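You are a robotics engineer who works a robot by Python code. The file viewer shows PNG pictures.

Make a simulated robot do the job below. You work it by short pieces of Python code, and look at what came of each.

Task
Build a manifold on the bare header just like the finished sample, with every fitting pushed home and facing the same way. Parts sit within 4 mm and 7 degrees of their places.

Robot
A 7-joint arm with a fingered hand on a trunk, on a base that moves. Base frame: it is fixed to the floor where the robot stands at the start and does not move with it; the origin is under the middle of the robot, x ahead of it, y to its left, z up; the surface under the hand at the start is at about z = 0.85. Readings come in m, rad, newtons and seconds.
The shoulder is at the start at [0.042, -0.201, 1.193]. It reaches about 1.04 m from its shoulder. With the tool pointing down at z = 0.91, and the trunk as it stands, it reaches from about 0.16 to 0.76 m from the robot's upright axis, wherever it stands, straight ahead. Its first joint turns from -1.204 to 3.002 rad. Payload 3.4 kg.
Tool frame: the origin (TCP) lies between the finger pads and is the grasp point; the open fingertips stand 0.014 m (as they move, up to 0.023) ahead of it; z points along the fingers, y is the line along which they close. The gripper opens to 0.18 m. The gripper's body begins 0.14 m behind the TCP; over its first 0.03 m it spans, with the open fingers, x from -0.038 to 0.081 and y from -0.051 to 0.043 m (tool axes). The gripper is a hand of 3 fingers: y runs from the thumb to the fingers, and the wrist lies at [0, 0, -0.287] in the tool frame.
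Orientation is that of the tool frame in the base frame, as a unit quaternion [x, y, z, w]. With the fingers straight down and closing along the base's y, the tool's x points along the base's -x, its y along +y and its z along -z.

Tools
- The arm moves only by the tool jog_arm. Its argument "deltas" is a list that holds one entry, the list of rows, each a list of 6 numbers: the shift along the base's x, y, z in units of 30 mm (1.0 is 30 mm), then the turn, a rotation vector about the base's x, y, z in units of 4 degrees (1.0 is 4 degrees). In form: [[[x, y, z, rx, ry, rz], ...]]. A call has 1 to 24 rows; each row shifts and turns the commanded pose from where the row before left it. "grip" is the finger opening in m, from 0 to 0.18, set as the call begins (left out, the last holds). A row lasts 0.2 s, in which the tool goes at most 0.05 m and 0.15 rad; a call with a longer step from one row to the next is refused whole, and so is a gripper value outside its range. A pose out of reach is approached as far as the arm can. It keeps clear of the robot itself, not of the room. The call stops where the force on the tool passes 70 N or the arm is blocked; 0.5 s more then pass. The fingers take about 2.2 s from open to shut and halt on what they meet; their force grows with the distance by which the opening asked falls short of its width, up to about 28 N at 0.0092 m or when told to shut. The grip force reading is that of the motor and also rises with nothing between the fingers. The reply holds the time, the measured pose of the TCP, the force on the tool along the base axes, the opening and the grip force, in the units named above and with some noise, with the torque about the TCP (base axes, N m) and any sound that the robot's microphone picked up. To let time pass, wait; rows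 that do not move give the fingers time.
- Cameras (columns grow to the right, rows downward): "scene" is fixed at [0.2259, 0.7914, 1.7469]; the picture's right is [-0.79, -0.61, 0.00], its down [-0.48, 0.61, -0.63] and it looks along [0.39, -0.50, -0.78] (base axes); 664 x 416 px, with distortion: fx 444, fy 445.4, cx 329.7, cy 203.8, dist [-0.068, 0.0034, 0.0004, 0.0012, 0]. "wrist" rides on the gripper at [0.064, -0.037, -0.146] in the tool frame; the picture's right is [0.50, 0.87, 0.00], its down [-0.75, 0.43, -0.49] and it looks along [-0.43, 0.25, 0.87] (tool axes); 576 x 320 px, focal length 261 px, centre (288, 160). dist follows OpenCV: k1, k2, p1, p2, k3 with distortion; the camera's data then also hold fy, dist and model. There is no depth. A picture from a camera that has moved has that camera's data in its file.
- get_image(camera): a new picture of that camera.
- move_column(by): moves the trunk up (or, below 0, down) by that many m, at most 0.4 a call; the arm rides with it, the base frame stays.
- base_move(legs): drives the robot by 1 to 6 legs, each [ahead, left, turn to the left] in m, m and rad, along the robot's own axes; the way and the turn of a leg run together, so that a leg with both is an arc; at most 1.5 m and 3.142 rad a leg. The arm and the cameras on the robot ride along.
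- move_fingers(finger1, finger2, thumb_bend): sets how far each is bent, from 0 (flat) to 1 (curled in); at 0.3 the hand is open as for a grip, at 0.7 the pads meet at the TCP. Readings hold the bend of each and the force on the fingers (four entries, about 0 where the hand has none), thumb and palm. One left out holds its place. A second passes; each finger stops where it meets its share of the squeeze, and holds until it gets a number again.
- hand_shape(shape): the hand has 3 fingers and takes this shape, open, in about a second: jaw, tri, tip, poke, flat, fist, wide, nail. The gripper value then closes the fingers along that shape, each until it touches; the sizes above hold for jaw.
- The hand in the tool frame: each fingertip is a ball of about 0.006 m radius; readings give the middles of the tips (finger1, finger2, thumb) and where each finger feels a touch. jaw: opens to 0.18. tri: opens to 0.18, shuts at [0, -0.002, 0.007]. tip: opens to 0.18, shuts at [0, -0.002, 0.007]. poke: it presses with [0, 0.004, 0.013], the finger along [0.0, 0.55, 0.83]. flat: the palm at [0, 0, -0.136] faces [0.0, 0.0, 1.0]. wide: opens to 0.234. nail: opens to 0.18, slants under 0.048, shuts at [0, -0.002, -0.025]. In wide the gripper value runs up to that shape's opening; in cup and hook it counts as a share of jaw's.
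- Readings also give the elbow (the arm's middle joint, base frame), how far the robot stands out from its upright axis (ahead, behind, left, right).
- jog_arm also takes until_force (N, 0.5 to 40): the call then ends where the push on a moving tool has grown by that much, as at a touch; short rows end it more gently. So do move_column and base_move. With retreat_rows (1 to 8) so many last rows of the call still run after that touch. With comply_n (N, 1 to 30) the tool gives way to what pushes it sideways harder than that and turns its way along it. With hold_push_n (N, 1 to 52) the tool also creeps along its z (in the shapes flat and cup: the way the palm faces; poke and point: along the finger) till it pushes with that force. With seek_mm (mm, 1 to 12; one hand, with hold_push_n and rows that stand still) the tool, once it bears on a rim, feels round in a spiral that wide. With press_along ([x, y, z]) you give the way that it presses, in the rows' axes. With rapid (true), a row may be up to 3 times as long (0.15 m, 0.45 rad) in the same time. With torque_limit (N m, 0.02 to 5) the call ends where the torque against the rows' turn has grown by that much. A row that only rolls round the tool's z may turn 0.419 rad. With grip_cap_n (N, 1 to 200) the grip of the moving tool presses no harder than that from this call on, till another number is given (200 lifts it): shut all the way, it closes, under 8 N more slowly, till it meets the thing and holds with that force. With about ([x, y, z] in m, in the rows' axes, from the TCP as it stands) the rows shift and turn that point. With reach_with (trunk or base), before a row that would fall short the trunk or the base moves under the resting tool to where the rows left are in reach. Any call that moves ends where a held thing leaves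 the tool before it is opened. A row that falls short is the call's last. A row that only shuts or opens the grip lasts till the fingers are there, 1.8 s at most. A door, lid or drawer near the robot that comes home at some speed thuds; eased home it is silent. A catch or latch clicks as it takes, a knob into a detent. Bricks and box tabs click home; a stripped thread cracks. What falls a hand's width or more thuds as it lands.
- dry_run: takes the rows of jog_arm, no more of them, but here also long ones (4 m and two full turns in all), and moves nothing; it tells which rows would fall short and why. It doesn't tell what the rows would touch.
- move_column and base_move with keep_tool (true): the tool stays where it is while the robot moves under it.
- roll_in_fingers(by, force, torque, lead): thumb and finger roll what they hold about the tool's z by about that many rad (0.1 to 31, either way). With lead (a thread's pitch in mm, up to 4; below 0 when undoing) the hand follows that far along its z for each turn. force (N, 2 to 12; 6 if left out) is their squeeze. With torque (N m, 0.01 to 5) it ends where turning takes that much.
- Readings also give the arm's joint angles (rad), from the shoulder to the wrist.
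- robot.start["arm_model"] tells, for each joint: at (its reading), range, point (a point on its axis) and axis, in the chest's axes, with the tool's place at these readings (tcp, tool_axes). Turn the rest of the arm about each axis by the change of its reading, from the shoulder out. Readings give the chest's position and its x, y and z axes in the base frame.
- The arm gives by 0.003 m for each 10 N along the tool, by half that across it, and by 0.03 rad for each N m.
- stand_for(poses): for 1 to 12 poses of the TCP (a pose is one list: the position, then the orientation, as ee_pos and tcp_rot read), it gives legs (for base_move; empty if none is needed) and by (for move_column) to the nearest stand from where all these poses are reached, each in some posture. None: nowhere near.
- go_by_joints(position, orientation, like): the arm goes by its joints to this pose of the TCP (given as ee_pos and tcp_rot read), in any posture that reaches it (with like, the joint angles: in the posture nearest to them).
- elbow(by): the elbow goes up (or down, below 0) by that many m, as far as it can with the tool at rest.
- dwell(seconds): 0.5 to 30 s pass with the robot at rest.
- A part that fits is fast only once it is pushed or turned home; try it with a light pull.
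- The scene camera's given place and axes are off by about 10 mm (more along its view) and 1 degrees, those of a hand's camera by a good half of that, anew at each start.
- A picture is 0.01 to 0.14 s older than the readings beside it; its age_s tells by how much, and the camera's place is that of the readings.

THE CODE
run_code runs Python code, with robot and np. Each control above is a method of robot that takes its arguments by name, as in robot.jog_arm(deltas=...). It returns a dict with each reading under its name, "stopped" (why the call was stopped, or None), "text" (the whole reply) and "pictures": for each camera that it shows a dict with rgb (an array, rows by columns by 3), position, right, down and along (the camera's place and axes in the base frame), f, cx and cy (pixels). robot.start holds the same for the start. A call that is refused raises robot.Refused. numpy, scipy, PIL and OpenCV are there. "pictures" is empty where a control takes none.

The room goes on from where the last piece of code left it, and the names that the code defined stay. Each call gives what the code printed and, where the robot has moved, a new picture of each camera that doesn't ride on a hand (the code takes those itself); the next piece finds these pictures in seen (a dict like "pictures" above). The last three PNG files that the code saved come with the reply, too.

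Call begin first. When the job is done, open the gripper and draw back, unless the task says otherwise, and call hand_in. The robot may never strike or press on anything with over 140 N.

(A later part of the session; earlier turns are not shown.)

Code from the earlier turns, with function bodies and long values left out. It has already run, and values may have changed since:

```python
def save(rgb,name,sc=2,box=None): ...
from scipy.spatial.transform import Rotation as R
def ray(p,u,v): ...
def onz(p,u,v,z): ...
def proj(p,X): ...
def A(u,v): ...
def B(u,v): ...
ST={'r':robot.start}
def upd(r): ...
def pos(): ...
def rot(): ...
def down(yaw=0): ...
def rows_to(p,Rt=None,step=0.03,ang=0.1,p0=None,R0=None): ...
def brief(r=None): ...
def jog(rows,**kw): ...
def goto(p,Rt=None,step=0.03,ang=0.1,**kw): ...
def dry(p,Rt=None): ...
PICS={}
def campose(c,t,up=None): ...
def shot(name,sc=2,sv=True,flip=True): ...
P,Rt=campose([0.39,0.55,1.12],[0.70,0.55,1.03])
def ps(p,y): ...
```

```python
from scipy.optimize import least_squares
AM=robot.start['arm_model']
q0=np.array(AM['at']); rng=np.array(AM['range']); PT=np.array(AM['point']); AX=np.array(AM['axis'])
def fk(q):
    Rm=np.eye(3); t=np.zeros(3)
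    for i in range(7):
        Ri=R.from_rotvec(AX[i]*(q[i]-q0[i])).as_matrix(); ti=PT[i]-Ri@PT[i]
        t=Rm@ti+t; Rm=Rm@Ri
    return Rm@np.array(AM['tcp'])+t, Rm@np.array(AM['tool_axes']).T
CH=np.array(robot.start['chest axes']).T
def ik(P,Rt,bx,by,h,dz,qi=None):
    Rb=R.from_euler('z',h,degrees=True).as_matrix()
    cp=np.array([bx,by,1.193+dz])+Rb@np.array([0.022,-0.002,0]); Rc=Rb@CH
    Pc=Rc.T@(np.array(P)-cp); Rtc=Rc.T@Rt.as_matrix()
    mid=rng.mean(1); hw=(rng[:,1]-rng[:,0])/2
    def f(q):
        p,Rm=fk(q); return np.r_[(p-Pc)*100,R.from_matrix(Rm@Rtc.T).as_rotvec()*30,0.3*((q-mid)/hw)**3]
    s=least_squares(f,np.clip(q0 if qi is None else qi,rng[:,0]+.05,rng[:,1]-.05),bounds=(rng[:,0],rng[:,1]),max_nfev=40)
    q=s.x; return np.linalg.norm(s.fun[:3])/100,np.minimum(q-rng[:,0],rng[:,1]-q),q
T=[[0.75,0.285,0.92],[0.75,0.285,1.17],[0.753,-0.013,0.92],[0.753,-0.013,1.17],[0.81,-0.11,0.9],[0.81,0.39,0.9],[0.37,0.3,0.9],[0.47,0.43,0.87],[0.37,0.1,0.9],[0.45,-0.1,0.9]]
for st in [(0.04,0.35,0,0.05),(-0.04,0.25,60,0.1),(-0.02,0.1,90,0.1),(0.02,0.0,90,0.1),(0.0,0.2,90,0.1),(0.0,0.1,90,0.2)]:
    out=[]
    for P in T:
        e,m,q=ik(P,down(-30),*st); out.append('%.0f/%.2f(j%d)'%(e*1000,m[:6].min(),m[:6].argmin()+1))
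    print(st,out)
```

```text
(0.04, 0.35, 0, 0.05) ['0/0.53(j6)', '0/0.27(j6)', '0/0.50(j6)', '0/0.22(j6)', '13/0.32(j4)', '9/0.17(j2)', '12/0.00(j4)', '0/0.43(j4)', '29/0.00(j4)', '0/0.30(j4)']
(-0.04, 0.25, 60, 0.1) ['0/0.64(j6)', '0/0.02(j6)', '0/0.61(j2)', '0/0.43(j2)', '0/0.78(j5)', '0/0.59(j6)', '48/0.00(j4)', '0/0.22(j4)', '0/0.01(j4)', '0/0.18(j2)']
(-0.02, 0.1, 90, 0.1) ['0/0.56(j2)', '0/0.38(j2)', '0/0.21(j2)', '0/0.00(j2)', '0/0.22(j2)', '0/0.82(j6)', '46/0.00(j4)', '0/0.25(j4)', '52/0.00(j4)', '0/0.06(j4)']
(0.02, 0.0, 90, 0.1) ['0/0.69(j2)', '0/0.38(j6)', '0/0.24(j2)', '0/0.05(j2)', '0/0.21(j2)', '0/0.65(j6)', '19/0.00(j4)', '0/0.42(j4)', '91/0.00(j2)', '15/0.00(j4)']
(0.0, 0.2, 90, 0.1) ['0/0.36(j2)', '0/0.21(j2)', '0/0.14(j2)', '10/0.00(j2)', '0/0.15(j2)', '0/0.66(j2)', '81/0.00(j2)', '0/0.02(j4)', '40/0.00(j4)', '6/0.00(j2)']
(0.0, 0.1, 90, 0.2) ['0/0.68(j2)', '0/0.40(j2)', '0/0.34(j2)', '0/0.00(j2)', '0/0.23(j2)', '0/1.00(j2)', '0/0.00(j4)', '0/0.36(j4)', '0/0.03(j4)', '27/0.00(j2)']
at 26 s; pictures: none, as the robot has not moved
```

```python
r=upd(robot.base_move(legs=[[0.035,-0.05,0]])); print(r['robot x, y, heading'],r['stopped'])
r=upd(robot.move_column(by=0.05)); print(r['text'])
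for n,P in [('b1',[0.50,0.30,1.06]),('b2',[0.50,0.12,1.06]),('b3',[0.50,-0.05,1.06])]:
    goto(P,down(-30)); brief(); shot(n,3)
```

```text
[0.0353, 0.3489, -0.001] None
t: 29.5
ee_pos: [0.5343, 0.323, 1.2298]
tcp_rot: [0.26, 0.966, 0.011, -0.005]
wrist_force: [0.5, -0.7, 0.0]
ft_torque: [0.06, 0.04, 0.03]
opening: 0.1799
gripper_force: 0.0
shape: jaw
bend: [0.3, 0.3, 0.3]
finger forces: [0.0, 0.0, 0.0, 0.0, 0.0, 0.0]
fingertips: [[0.0825, 0.0477, 0.0072], [-0.083, 0.0476, 0.0074], [0.0, -0.0957, 0.0071]]
joint angles: [1.888, 0.37, -1.166, 1.747, 1.953, -1.998, 0.469]
elbow: [0.4149, 0.0326, 1.3613]
trunk travel left (down, up): [-0.35, 0.192]
robot x, y, heading: [0.0365, 0.3468, -0.003]
stands out: [0.601, 0.281, 0.27, 0.413]
chest position: [0.0498, 0.3237, 1.2434]
chest axes: [[0.9993, -0.0025, -0.0385], [0.0032, 0.9998, 0.0195], [0.0385, -0.0196, 0.9991]]
the hand was carried 0.035 m aside
t 31.5 pos [0.4986, 0.355, 1.0594] yaw -29.2 z [-0.002 -0.039 -0.999] F [-0.2, 0.9, 0.3] T [-0.1, -0.01, -0.03] op 0.1799 gf 0.0 stop None
t 33.8 pos [0.5006, 0.0856, 1.0585] yaw -30.6 z [ 0.001  0.025 -1.   ] F [0.1, -0.3, 0.6] T [0.03, 0.0, 0.0] op 0.1799 gf 0.0 stop None
t 35.4 pos [0.5012, -0.0508, 1.059] yaw -29.9 z [-0.003  0.005 -1.   ] F [-1.0, 0.4, 0.3] T [0.03, -0.02, 0.0] op 0.1799 gf 0.0 stop None
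at 35 s; pictures: scene, b1.png, b2.png, b3.png
```

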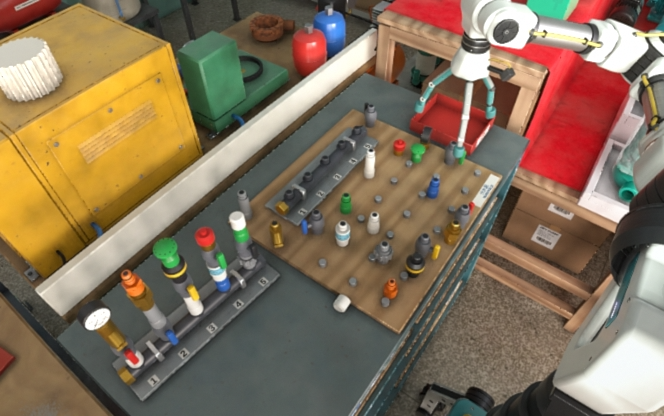

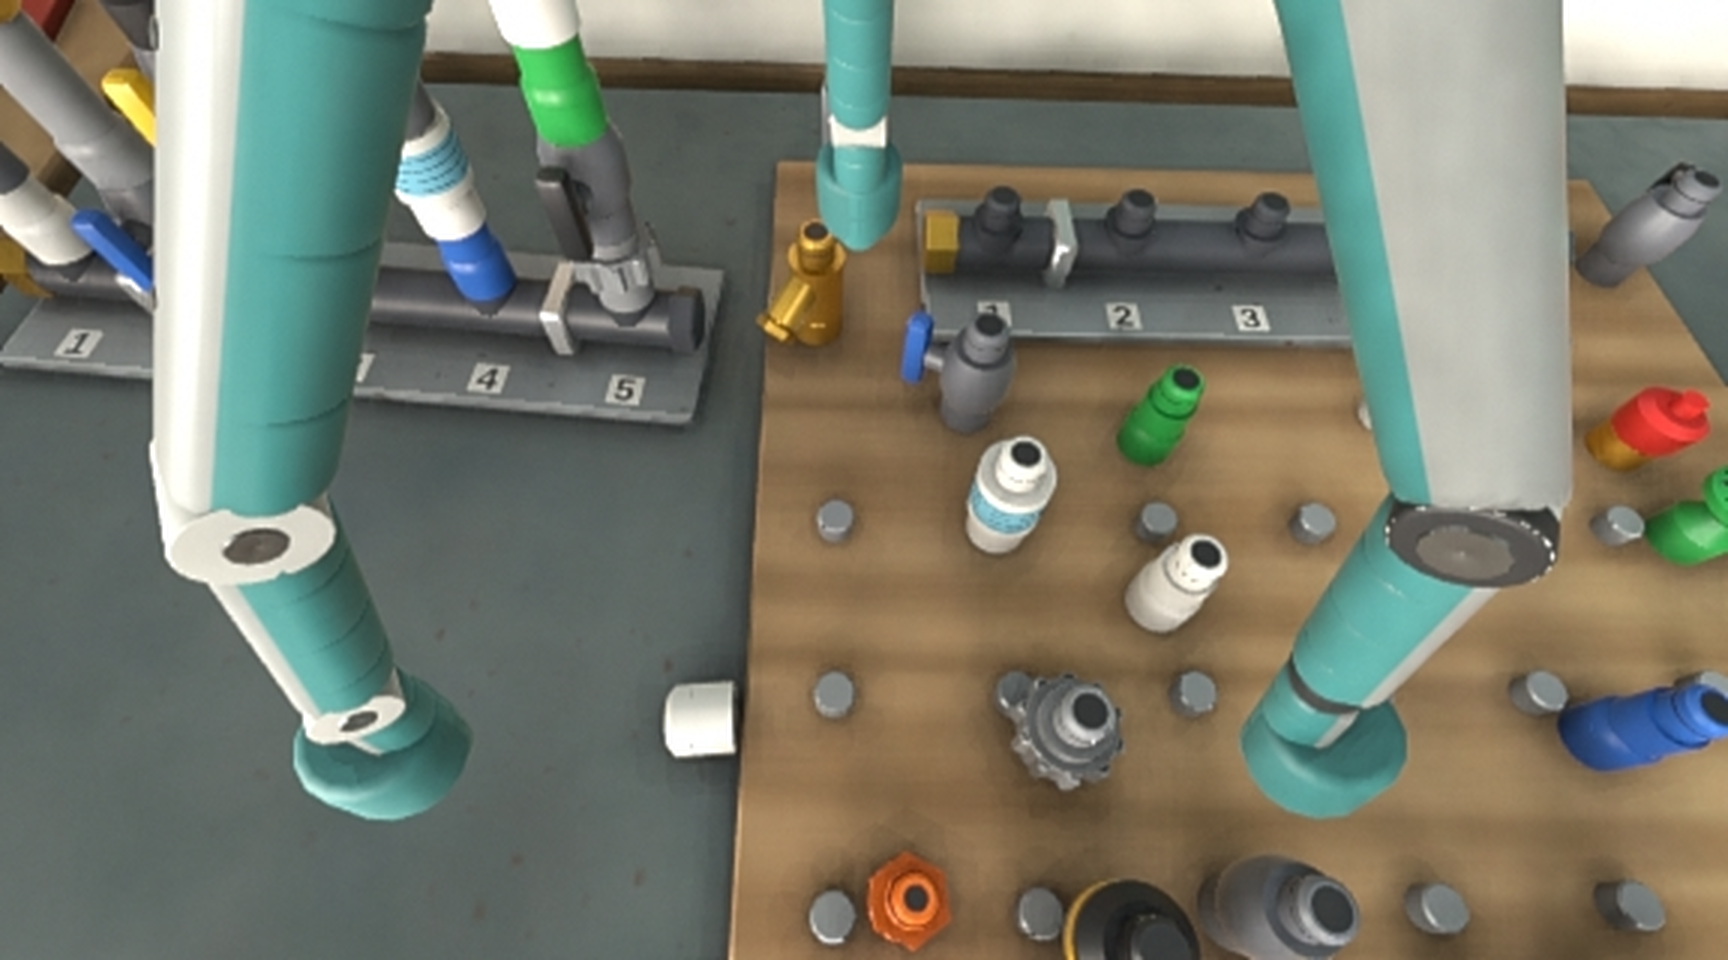

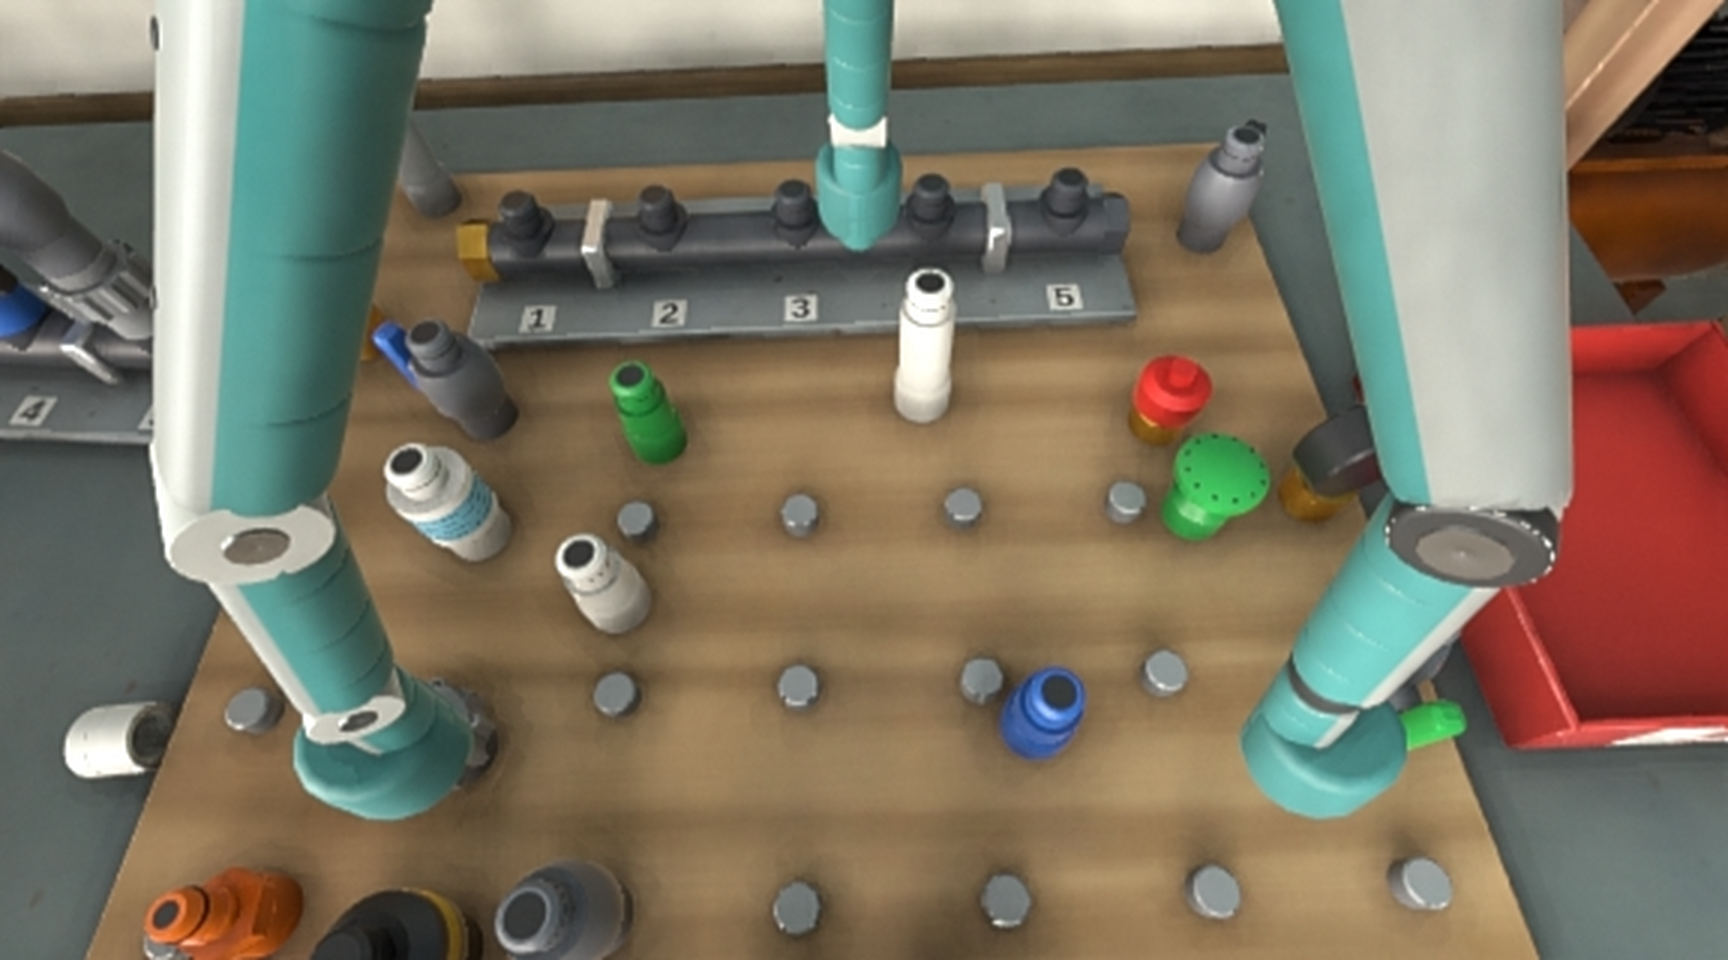

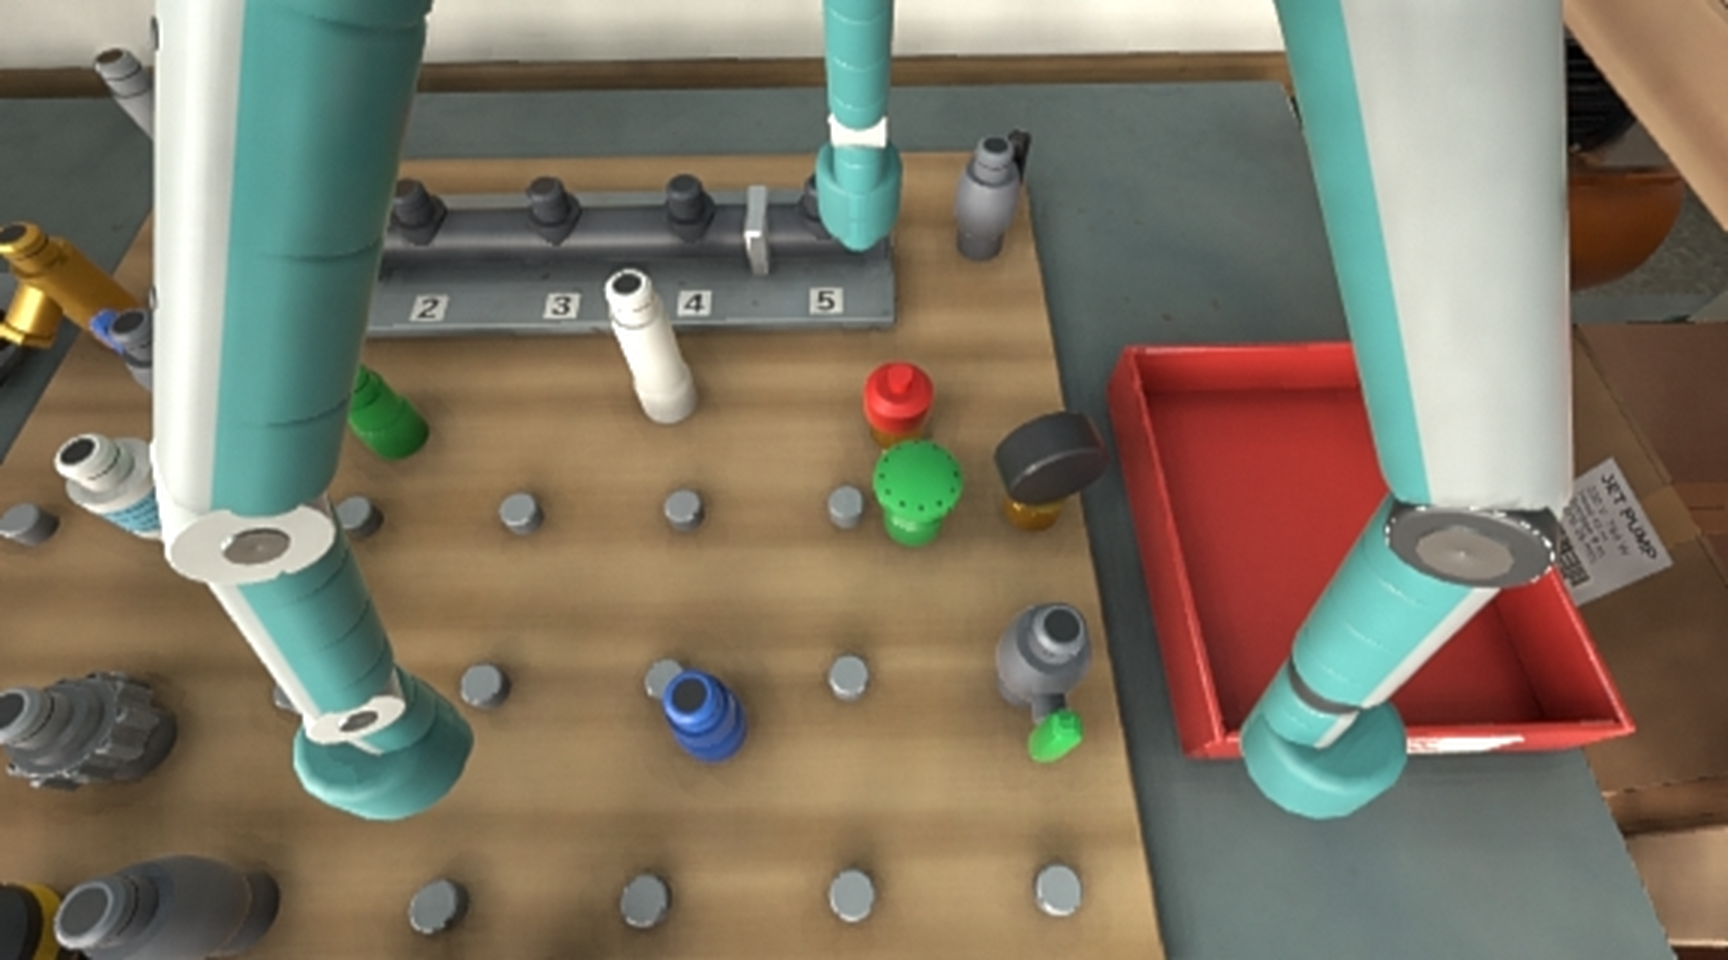

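```python
for i in range(8):
    r=upd(robot.dwell(seconds=0.5)); print(r['t'],r['ee_pos'],r['tcp_rot'],r['chest position'],r['chest axes'][2],r['robot x, y, heading'])
```

```text
35.9 [0.5003, -0.0354, 1.0634] [0.258, 0.966, -0.004, 0.001] [0.0483, 0.3542, 1.2476] [0.0367, -0.0001, 0.9993] [0.0334, 0.3565, -0.001]
36.4 [0.5012, -0.0388, 1.061] [0.258, 0.966, -0.002, 0.0] [0.0492, 0.3435, 1.2464] [0.0369, -0.0084, 0.9993] [0.0358, 0.3528, -0.003]
36.9 [0.5006, -0.0419, 1.0612] [0.258, 0.966, -0.001, -0.001] [0.0478, 0.3442, 1.2467] [0.0367, -0.0057, 0.9993] [0.0365, 0.3508, -0.003]
37.4 [0.4998, -0.0357, 1.063] [0.257, 0.966, -0.004, 0.001] [0.0475, 0.3476, 1.2472] [0.0368, -0.0045, 0.9993] [0.0347, 0.3502, -0.0]
37.9 [0.5006, -0.042, 1.0611] [0.258, 0.966, -0.001, -0.001] [0.048, 0.3441, 1.2461] [0.0367, -0.0067, 0.9993] [0.033, 0.3551, -0.007]
38.4 [0.5006, -0.0396, 1.0619] [0.258, 0.966, -0.002, 0.0] [0.0482, 0.3459, 1.2469] [0.0368, -0.0056, 0.9993] [0.033, 0.3556, -0.005]
38.9 [0.5005, -0.0401, 1.0617] [0.258, 0.966, -0.002, 0.0] [0.0481, 0.3458, 1.2469] [0.0368, -0.0056, 0.9993] [0.033, 0.3555, -0.007]
39.4 [0.502, -0.0396, 1.0617] [0.258, 0.966, -0.002, 0.0] [0.0481, 0.3458, 1.2469] [0.0368, -0.0056, 0.9993] [0.033, 0.3555, -0.007]
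at 39 s; pictures: scene
```

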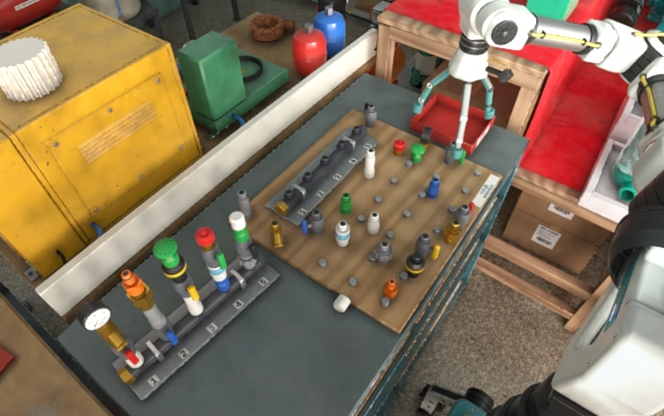

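```python
def srows(p,Rt=None,step=0.03,ang=0.1,p0=None,R0=None):
    p0=pos() if p0 is None else p0; R0=rot() if R0 is None else R0
    d=np.array(p,float)-p0
    rv=np.zeros(3) if Rt is None else (Rt*R0.inv()).as_rotvec()
    n=int(max(1,np.ceil(1.57*np.linalg.norm(d)/step),np.ceil(1.57*np.linalg.norm(rv)/ang)))
    if np.linalg.norm(d)>0.01: n=max(n,4)
    s_=np.diff((1-np.cos(np.pi*np.arange(n+1)/n))/2)
    return [list(np.r_[d*a/0.03,np.degrees(rv)*a/4]) for a in s_]
def err(P,Rt): return np.linalg.norm(np.array(P)-pos()), (np.degrees((Rt*rot().inv()).magnitude()) if Rt is not None else 0)
def settle(maxn=30,tol=0.0008):
    last=[]
    for i in range(maxn):
        r=upd(robot.dwell(seconds=0.5)); last.append(np.r_[r['chest position'],r['chest axes'][2]])
        if len(last)>=3 and np.ptp(np.array(last[-3:]),axis=0).max()<tol: break
    return i
def move(P,Rt=None,step=0.035,ang=0.12,fix=1,**kw):
    r=jog(srows(P,Rt,step,ang),**kw)
    for i in range(fix):
        if r['stopped']: break
        e=err(P,Rt)
        if e[0]>0.03: print('far off',e); break
        if e[0]<0.0012 and e[1]<0.4: break
        r=jog(srows(P,Rt,step,ang)+[[0]*6])
    return r
def watch(n=4):
    for i in range(n):
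        r=upd(robot.dwell(seconds=0.5)); print(' ',r['t'],r['ee_pos'],r['tcp_rot'],r['chest position'],r['chest axes'][2],r['robot x, y, heading'])
for n,P in [('b4',[0.40,-0.02,1.08]),('b5',[0.40,0.15,1.08]),('b6',[0.40,0.32,1.08])]:
    print(dry(P,down(-30)).split('\n')[0])
    move(P,down(-30),fix=0); brief(); watch(3); shot(n,3)
```

```text
every row is in reach
t 41.8 pos [0.3978, -0.0201, 1.0806] yaw -29.8 z [-0.001 -0.004 -1.   ] F [0.1, -0.7, -0.5] T [0.01, -0.02, 0.03] op 0.1799 gf 0.0 stop None
  42.3 [0.3979, -0.0201, 1.0807] [0.257, 0.966, -0.002, 0.0] [0.0467, 0.3453, 1.2463] [0.0361, -0.0057, 0.9993] [0.033, 0.3555, -0.005]
  42.8 [0.3979, -0.0201, 1.0807] [0.257, 0.966, -0.002, 0.0] [0.0467, 0.3453, 1.2463] [0.0362, -0.0057, 0.9993] [0.033, 0.3555, -0.005]
  43.3 [0.3979, -0.0201, 1.0807] [0.257, 0.966, -0.002, 0.0] [0.0467, 0.3453, 1.2463] [0.0362, -0.0057, 0.9993] [0.033, 0.3555, -0.007]
every row is in reach
t 45.5 pos [0.3998, 0.1508, 1.0805] yaw -29.9 z [ 0.002  0.001 -1.   ] F [1.5, 0.5, -0.2] T [0.01, 0.01, -0.04] op 0.1799 gf 0.1 stop None
  46.0 [0.3996, 0.1509, 1.0804] [0.258, 0.966, 0.002, 0.002] [0.0508, 0.3464, 1.2386] [0.042, -0.0047, 0.9991] [0.033, 0.3555, -0.005]
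  46.5 [0.3996, 0.1508, 1.0804] [0.258, 0.966, 0.002, 0.002] [0.0507, 0.3463, 1.2386] [0.042, -0.0048, 0.9991] [0.033, 0.3555, -0.005]
  47.0 [0.3996, 0.1509, 1.0804] [0.258, 0.966, 0.002, 0.002] [0.0507, 0.3463, 1.2386] [0.042, -0.0048, 0.9991] [0.033, 0.3555, -0.007]
every row is in reach
t 49.1 pos [0.401, 0.3187, 1.08] yaw -30.0 z [-0.001 -0.002 -1.   ] F [-0.1, -0.5, -0.3] T [0.01, -0.01, 0.0] op 0.1799 gf 0.1 stop None
  49.6 [0.4011, 0.3187, 1.08] [0.259, 0.966, 0.0, 0.0] [0.0489, 0.3484, 1.2416] [0.0403, -0.0033, 0.9992] [0.033, 0.3555, -0.005]
  50.1 [0.4011, 0.3186, 1.08] [0.258, 0.966, -0.001, 0.001] [0.0489, 0.3483, 1.2416] [0.0403, -0.0034, 0.9992] [0.033, 0.3555, -0.005]
  50.6 [0.4011, 0.3187, 1.08] [0.258, 0.966, -0.001, 0.001] [0.0488, 0.3483, 1.2416] [0.0403, -0.0035, 0.9992] [0.033, 0.3555, -0.007]
at 51 s; pictures: scene, b4.png, b5.png, b6.png
```

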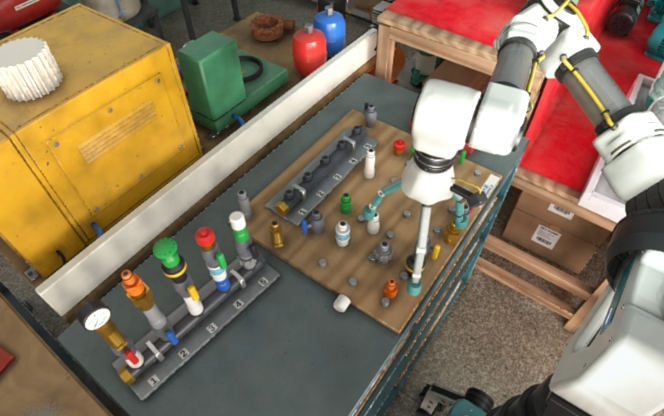

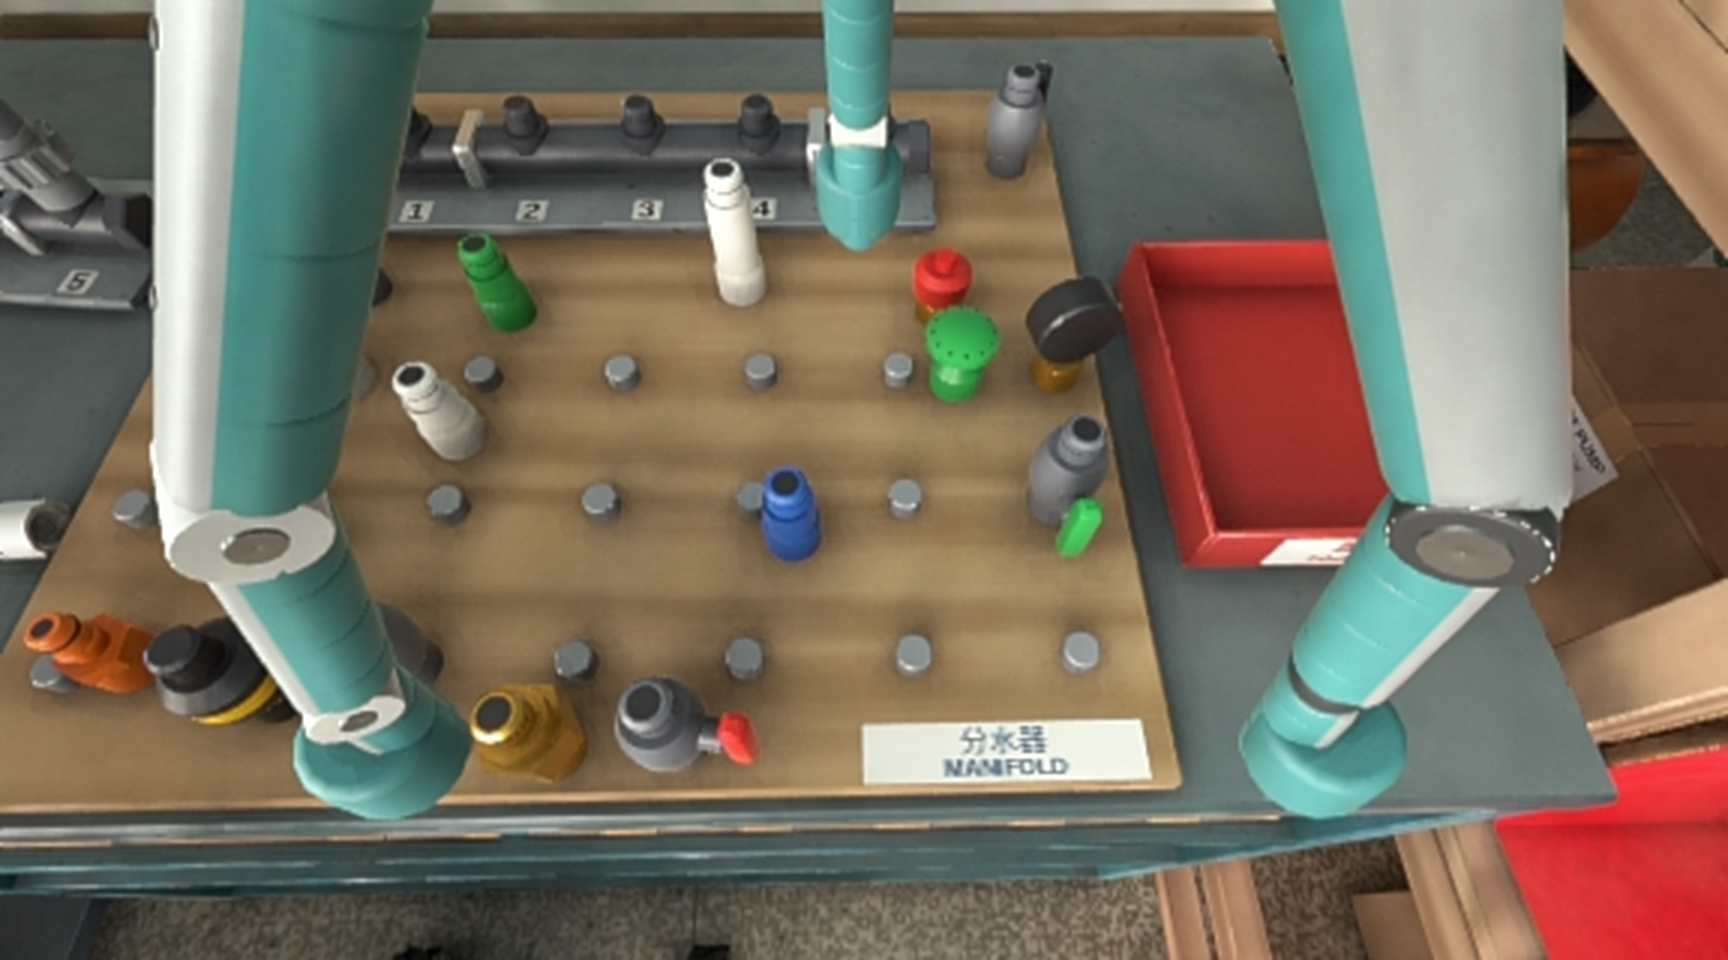

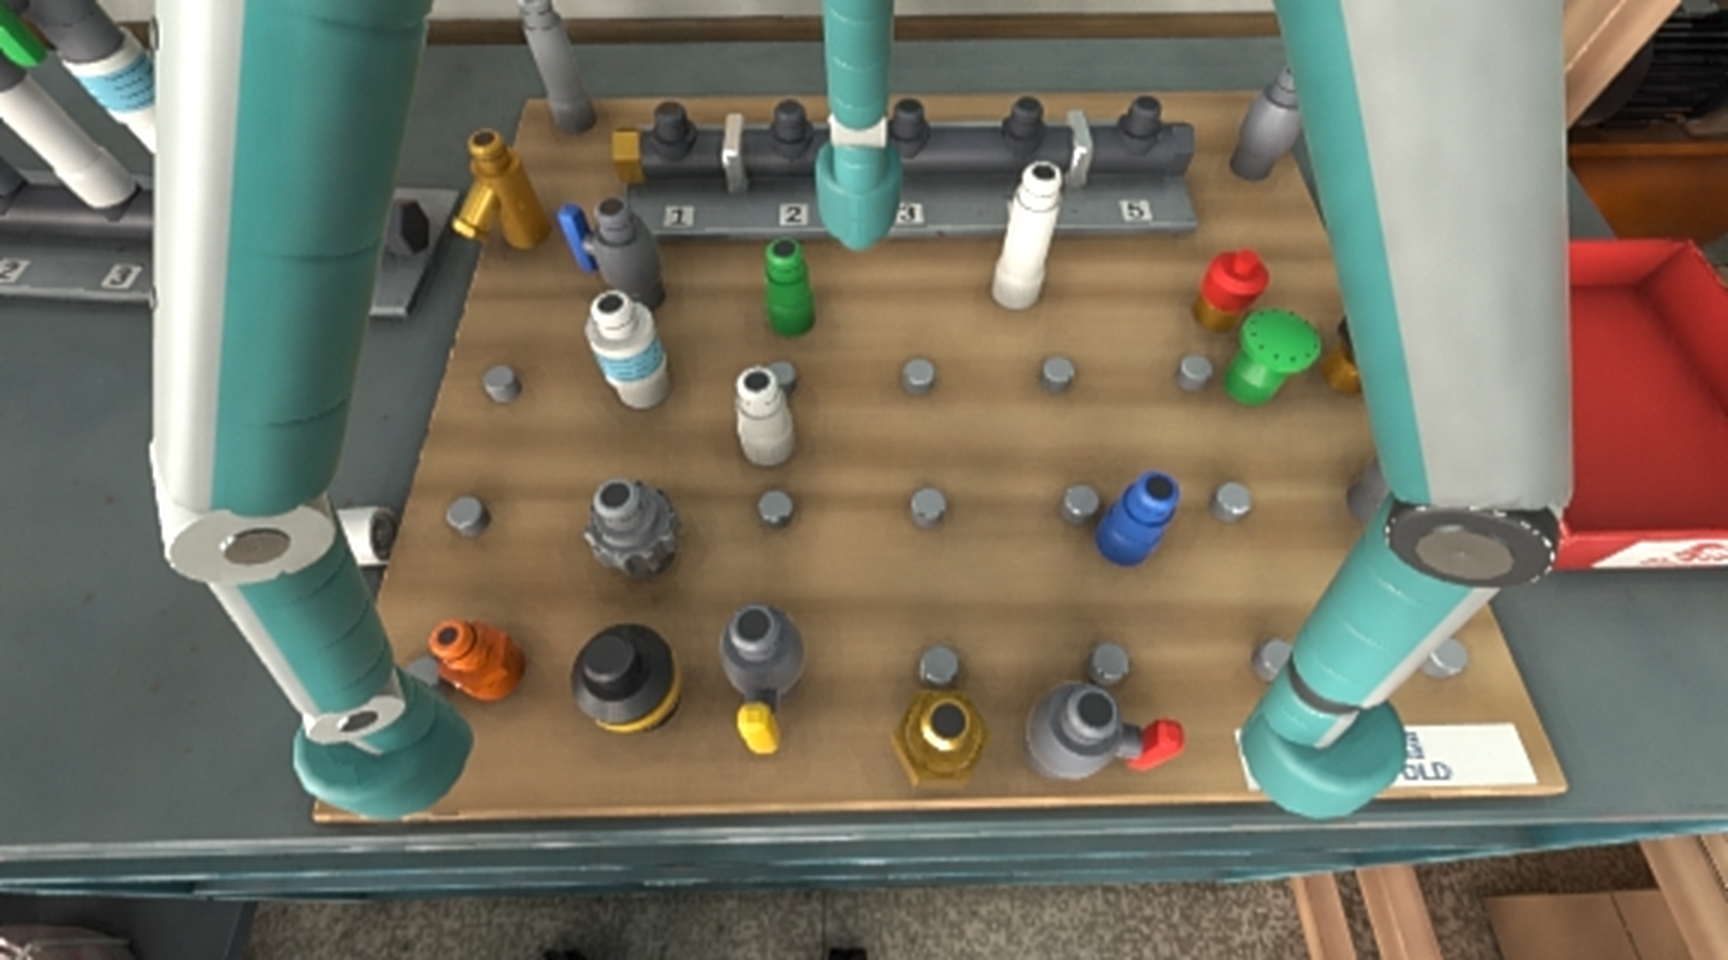

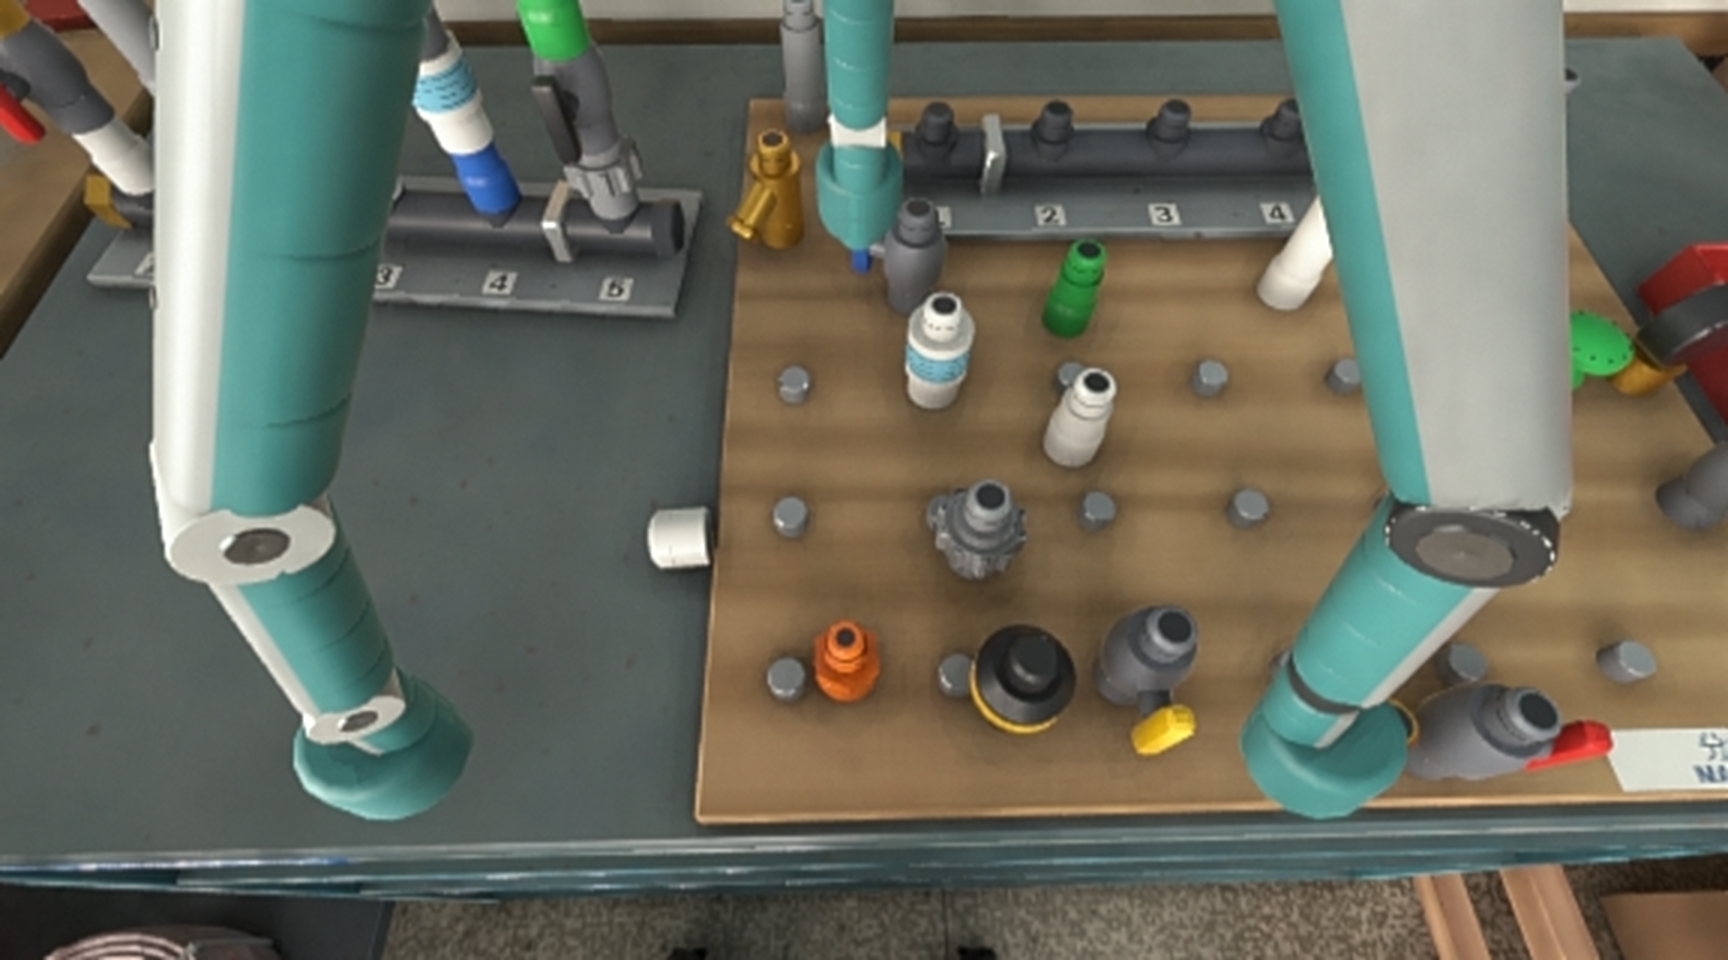

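```python
views=[('c1',[0.53,0.22,1.09],down(60)),('c2',[0.56,0.02,1.09],down(60)),('c3',[0.55,0.15,1.09],down(-120)),('c4',[0.55,0.33,1.09],down(-120))]
for n,P,Rt in views:
    if n=='c3': move([0.55,0.1,1.09],down(-30),fix=0)
    d=dry(P,Rt).split('\n')[0]; print(n,d)
    if d.startswith('every'):
        move(P,Rt); robot.dwell(seconds=0.5); brief(); print(ST['r']['joint angles']); shot(n,2)
```

```text
c1 every row is in reach
t 55.7 pos [0.5299, 0.2201, 1.0916] yaw 59.6 z [-0.001 -0.003 -1.   ] F [0.5, -0.7, -0.1] T [0.0, 0.01, 0.01] op 0.1799 gf 0.0 stop None
[1.738, 0.763, -1.351, 2.091, 1.813, -1.794, -1.25]
c2 every row is in reach
t 59.2 pos [0.5596, 0.0192, 1.0903] yaw 60.0 z [ 0.002  0.001 -1.   ] F [1.3, 0.2, 0.0] T [-0.02, -0.03, -0.03] op 0.1799 gf 0.1 stop None
[1.669, 1.091, -1.302, 1.958, 1.721, -1.861, -1.731]
c3 every row is in reach
t 68.8 pos [0.5505, 0.1499, 1.09] yaw -120.2 z [-0.003 -0.002 -1.   ] F [-0.9, 0.3, 0.9] T [-0.01, 0.0, 0.02] op 0.1799 gf 0.1 stop None
[1.782, 0.89, -1.454, 2.044, 1.794, -1.752, 1.703]
c4 every row is in reach
t 71.6 pos [0.5501, 0.3307, 1.0906] yaw -120.3 z [ 0.  0. -1.] F [-0.5, -0.4, 0.2] T [0.02, 0.01, -0.03] op 0.1799 gf 0.2 stop None
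[1.813, 0.496, -1.454, 1.93, 1.819, -1.707, 1.984]
at 72 s; pictures: scene, c2.png, c3.png, c4.png
```

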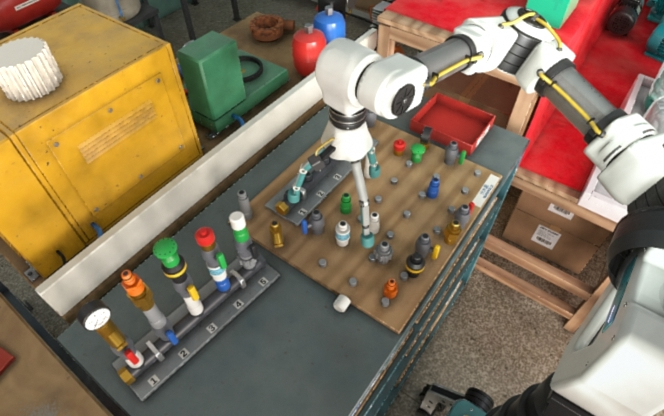

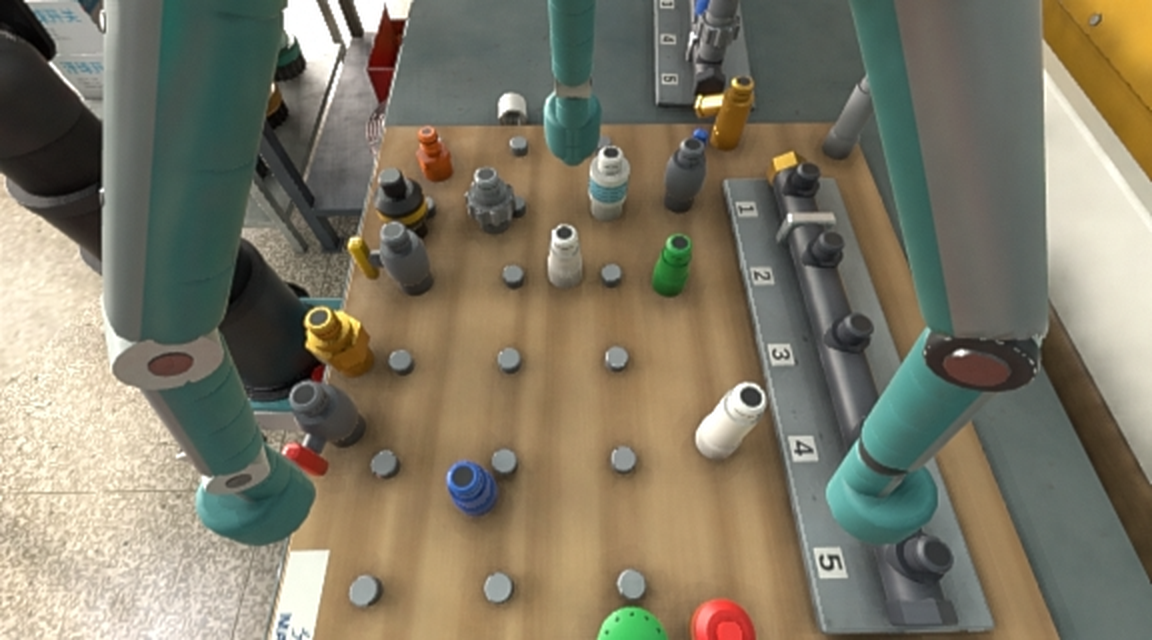

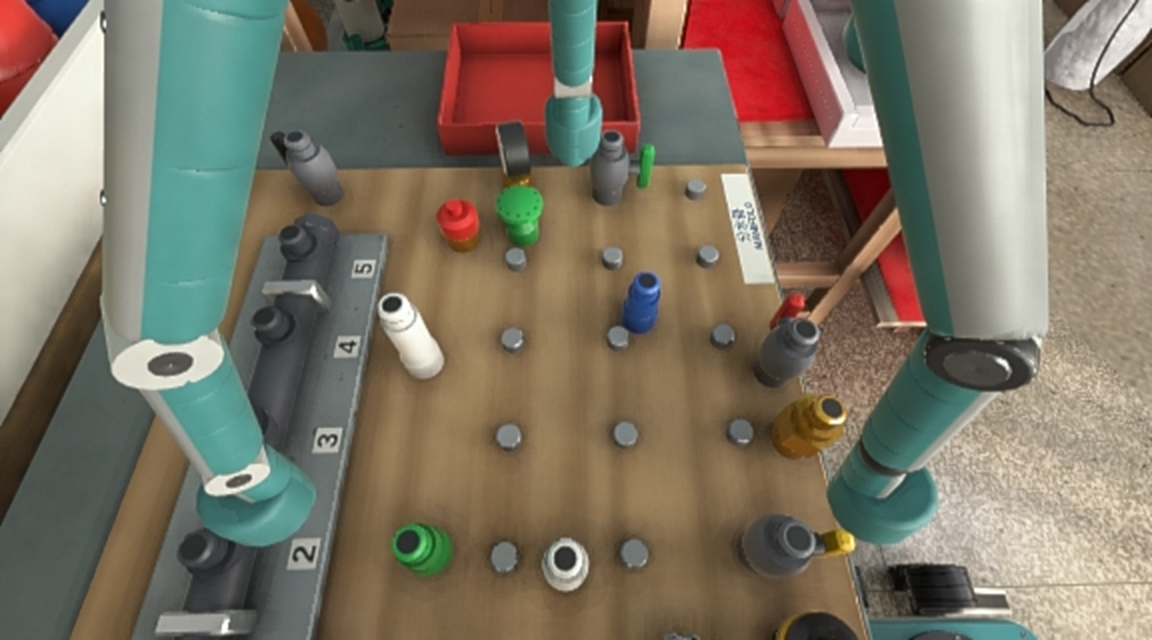

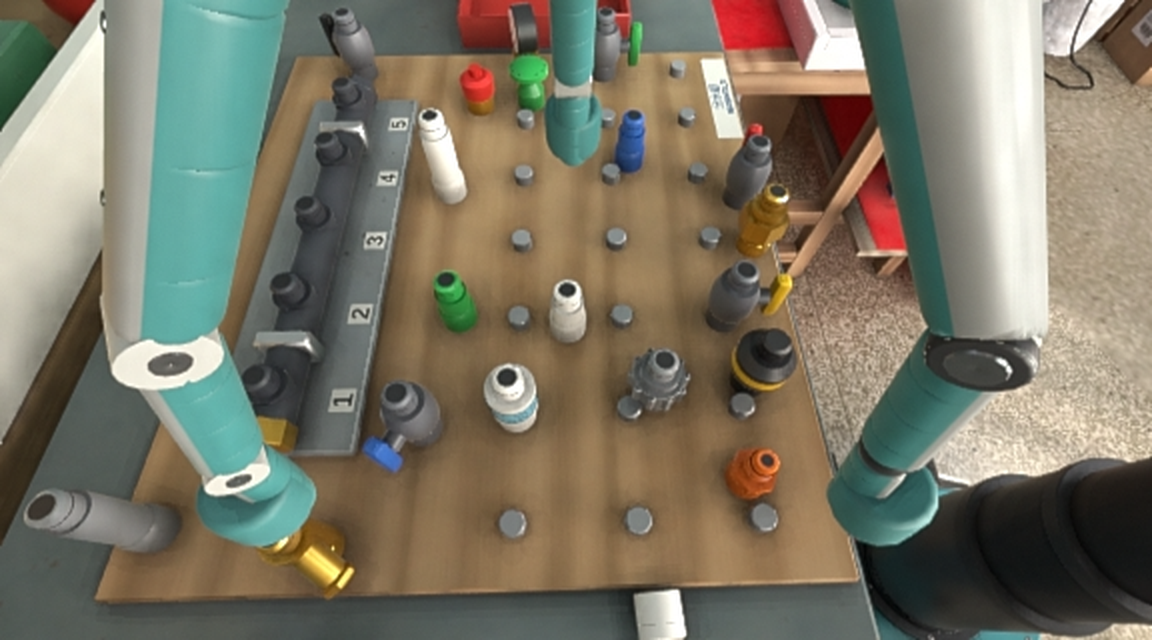

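```python
from scipy.ndimage import map_coordinates, gaussian_filter
from scipy.optimize import minimize
def F(U,V,sc=3): return (576-U/sc,320-V/sc)
clicks={'b4':dict(wlong=(722,168),green=(479,243),wshort=(411,375),blue=(785,483),vgreen=(1085,430),vblack=(1023,72),hex=(492,712),vred=(643,702),orange=(42,630),H2=(518,103),H3=(636,102),H4=(756,101)),
'b5':dict(wlong=(1043,172),green=(785,247),wshort=(758,380),blue=(1160,488),hex=(947,718),vred=(1096,709),orange=(448,636),vyellow=(751,625),union=(614,494),filt=(609,302),vblue=(610,207),Y=(484,137),H1=(669,109),H2=(789,107),H3=(908,106),H4=(1027,104),H5=(1146,103),reg=(607,655)),
'b6':dict(green=(1089,250),wshort=(1097,382),vred=(1538,712),orange=(846,637),vyellow=(1175,627),union=(989,495),filt=(943,304),vblue=(917,208),Y=(771,138),H1=(937,109),H2=(1057,108),H3=(1176,107),reg=(1031,656)),
'b3':dict(riser=(117,57),vgreen=(1062,627),vblack=(995,146)),
'c3':dict(vblack=(297*1.5,137*1.5),vgreen=(612*1.5,137*1.5),H5=(292*1.5,235*1.5)),
'c4':dict(riser=(41*1.5,508*1.5),H1=(259*1.5,378*1.5),H5=(343*1.5,85*1.5))}
def tri(obs):
    Am=np.zeros((3,3)); b=np.zeros(3)
    for p,(u,v) in obs:
        o,d=ray(p,u,v); M=np.eye(3)-np.outer(d,d); Am+=M; b+=M@o
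    return np.linalg.solve(Am,b)
names=sorted({k for c in clicks.values() for k in c})
X0={n:tri([(PICS[v],F(*c[n])) for v,c in clicks.items() if n in c]) for n in names}
for n in names: print(n,X0[n].round(4))
def gray(p):
    if 'g' not in p: p['g']=p['rgb'].astype(float).max(2)*0.5+p['rgb'].astype(float).mean(2)*0.5
    return p['g']
def samp(g,uv): return map_coordinates(g,[uv[:,1]-0.5,uv[:,0]-0.5],order=1,mode='nearest')
TH=np.linspace(0,2*np.pi,32,endpoint=False); CIRC=np.c_[np.cos(TH),np.sin(TH),0*TH]
def findhole(p,X,rh=0.0062,rad=5):
    g=np.log(gray(p)+10); c=proj(p,X)[0]
    ri=proj(p,X+CIRC*rh*0.7); ro=proj(p,X+CIRC*rh*1.25)
    def sc(d):
        dd=samp(g,ro+d)-samp(g,ri+d); return -(dd.mean()-0.5*dd.std())
    best=min(((sc(np.array([a,b])),a,b) for a in np.arange(-rad,rad+.1,1) for b in np.arange(-rad,rad+.1,1)))
    s_=minimize(sc,best[1:],method='Nelder-Mead',options=dict(xatol=0.02,fatol=1e-4,initial_simplex=np.array(best[1:])+np.array([[0,0],[.5,0],[0,.5]])))
    return c+s_.x,-s_.fun
```

```text
H1 [0.7543 0.2724 0.9239]
H2 [0.7712 0.1986 0.9131]
H3 [0.7712 0.124  0.914 ]
H4 [0.7798 0.049  0.9096]
H5 [ 0.763  -0.0222  0.9235]
Y [0.7205 0.373  0.9293]
blue [0.4998 0.0158 0.9096]
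filt [0.594  0.2798 0.9293]
green [0.6513 0.1949 0.9106]
hex [0.3923 0.1204 0.9227]
orange [0.4299 0.3271 0.9049]
reg [0.4166 0.2533 0.9227]
riser [0.8323 0.3543 0.9489]
union [0.4908 0.2635 0.9191]
vblack [ 0.7771 -0.1178  0.9347]
vblue [0.6624 0.2905 0.9292]
vgreen [ 0.5179 -0.121   0.9322]
vred [0.3954 0.0635 0.9238]
vyellow [0.4268 0.1966 0.9284]
wlong [0.6765 0.0564 0.9412]
wshort [0.5582 0.2042 0.9128]
at 72 s; pictures: none, as the robot has not moved
```

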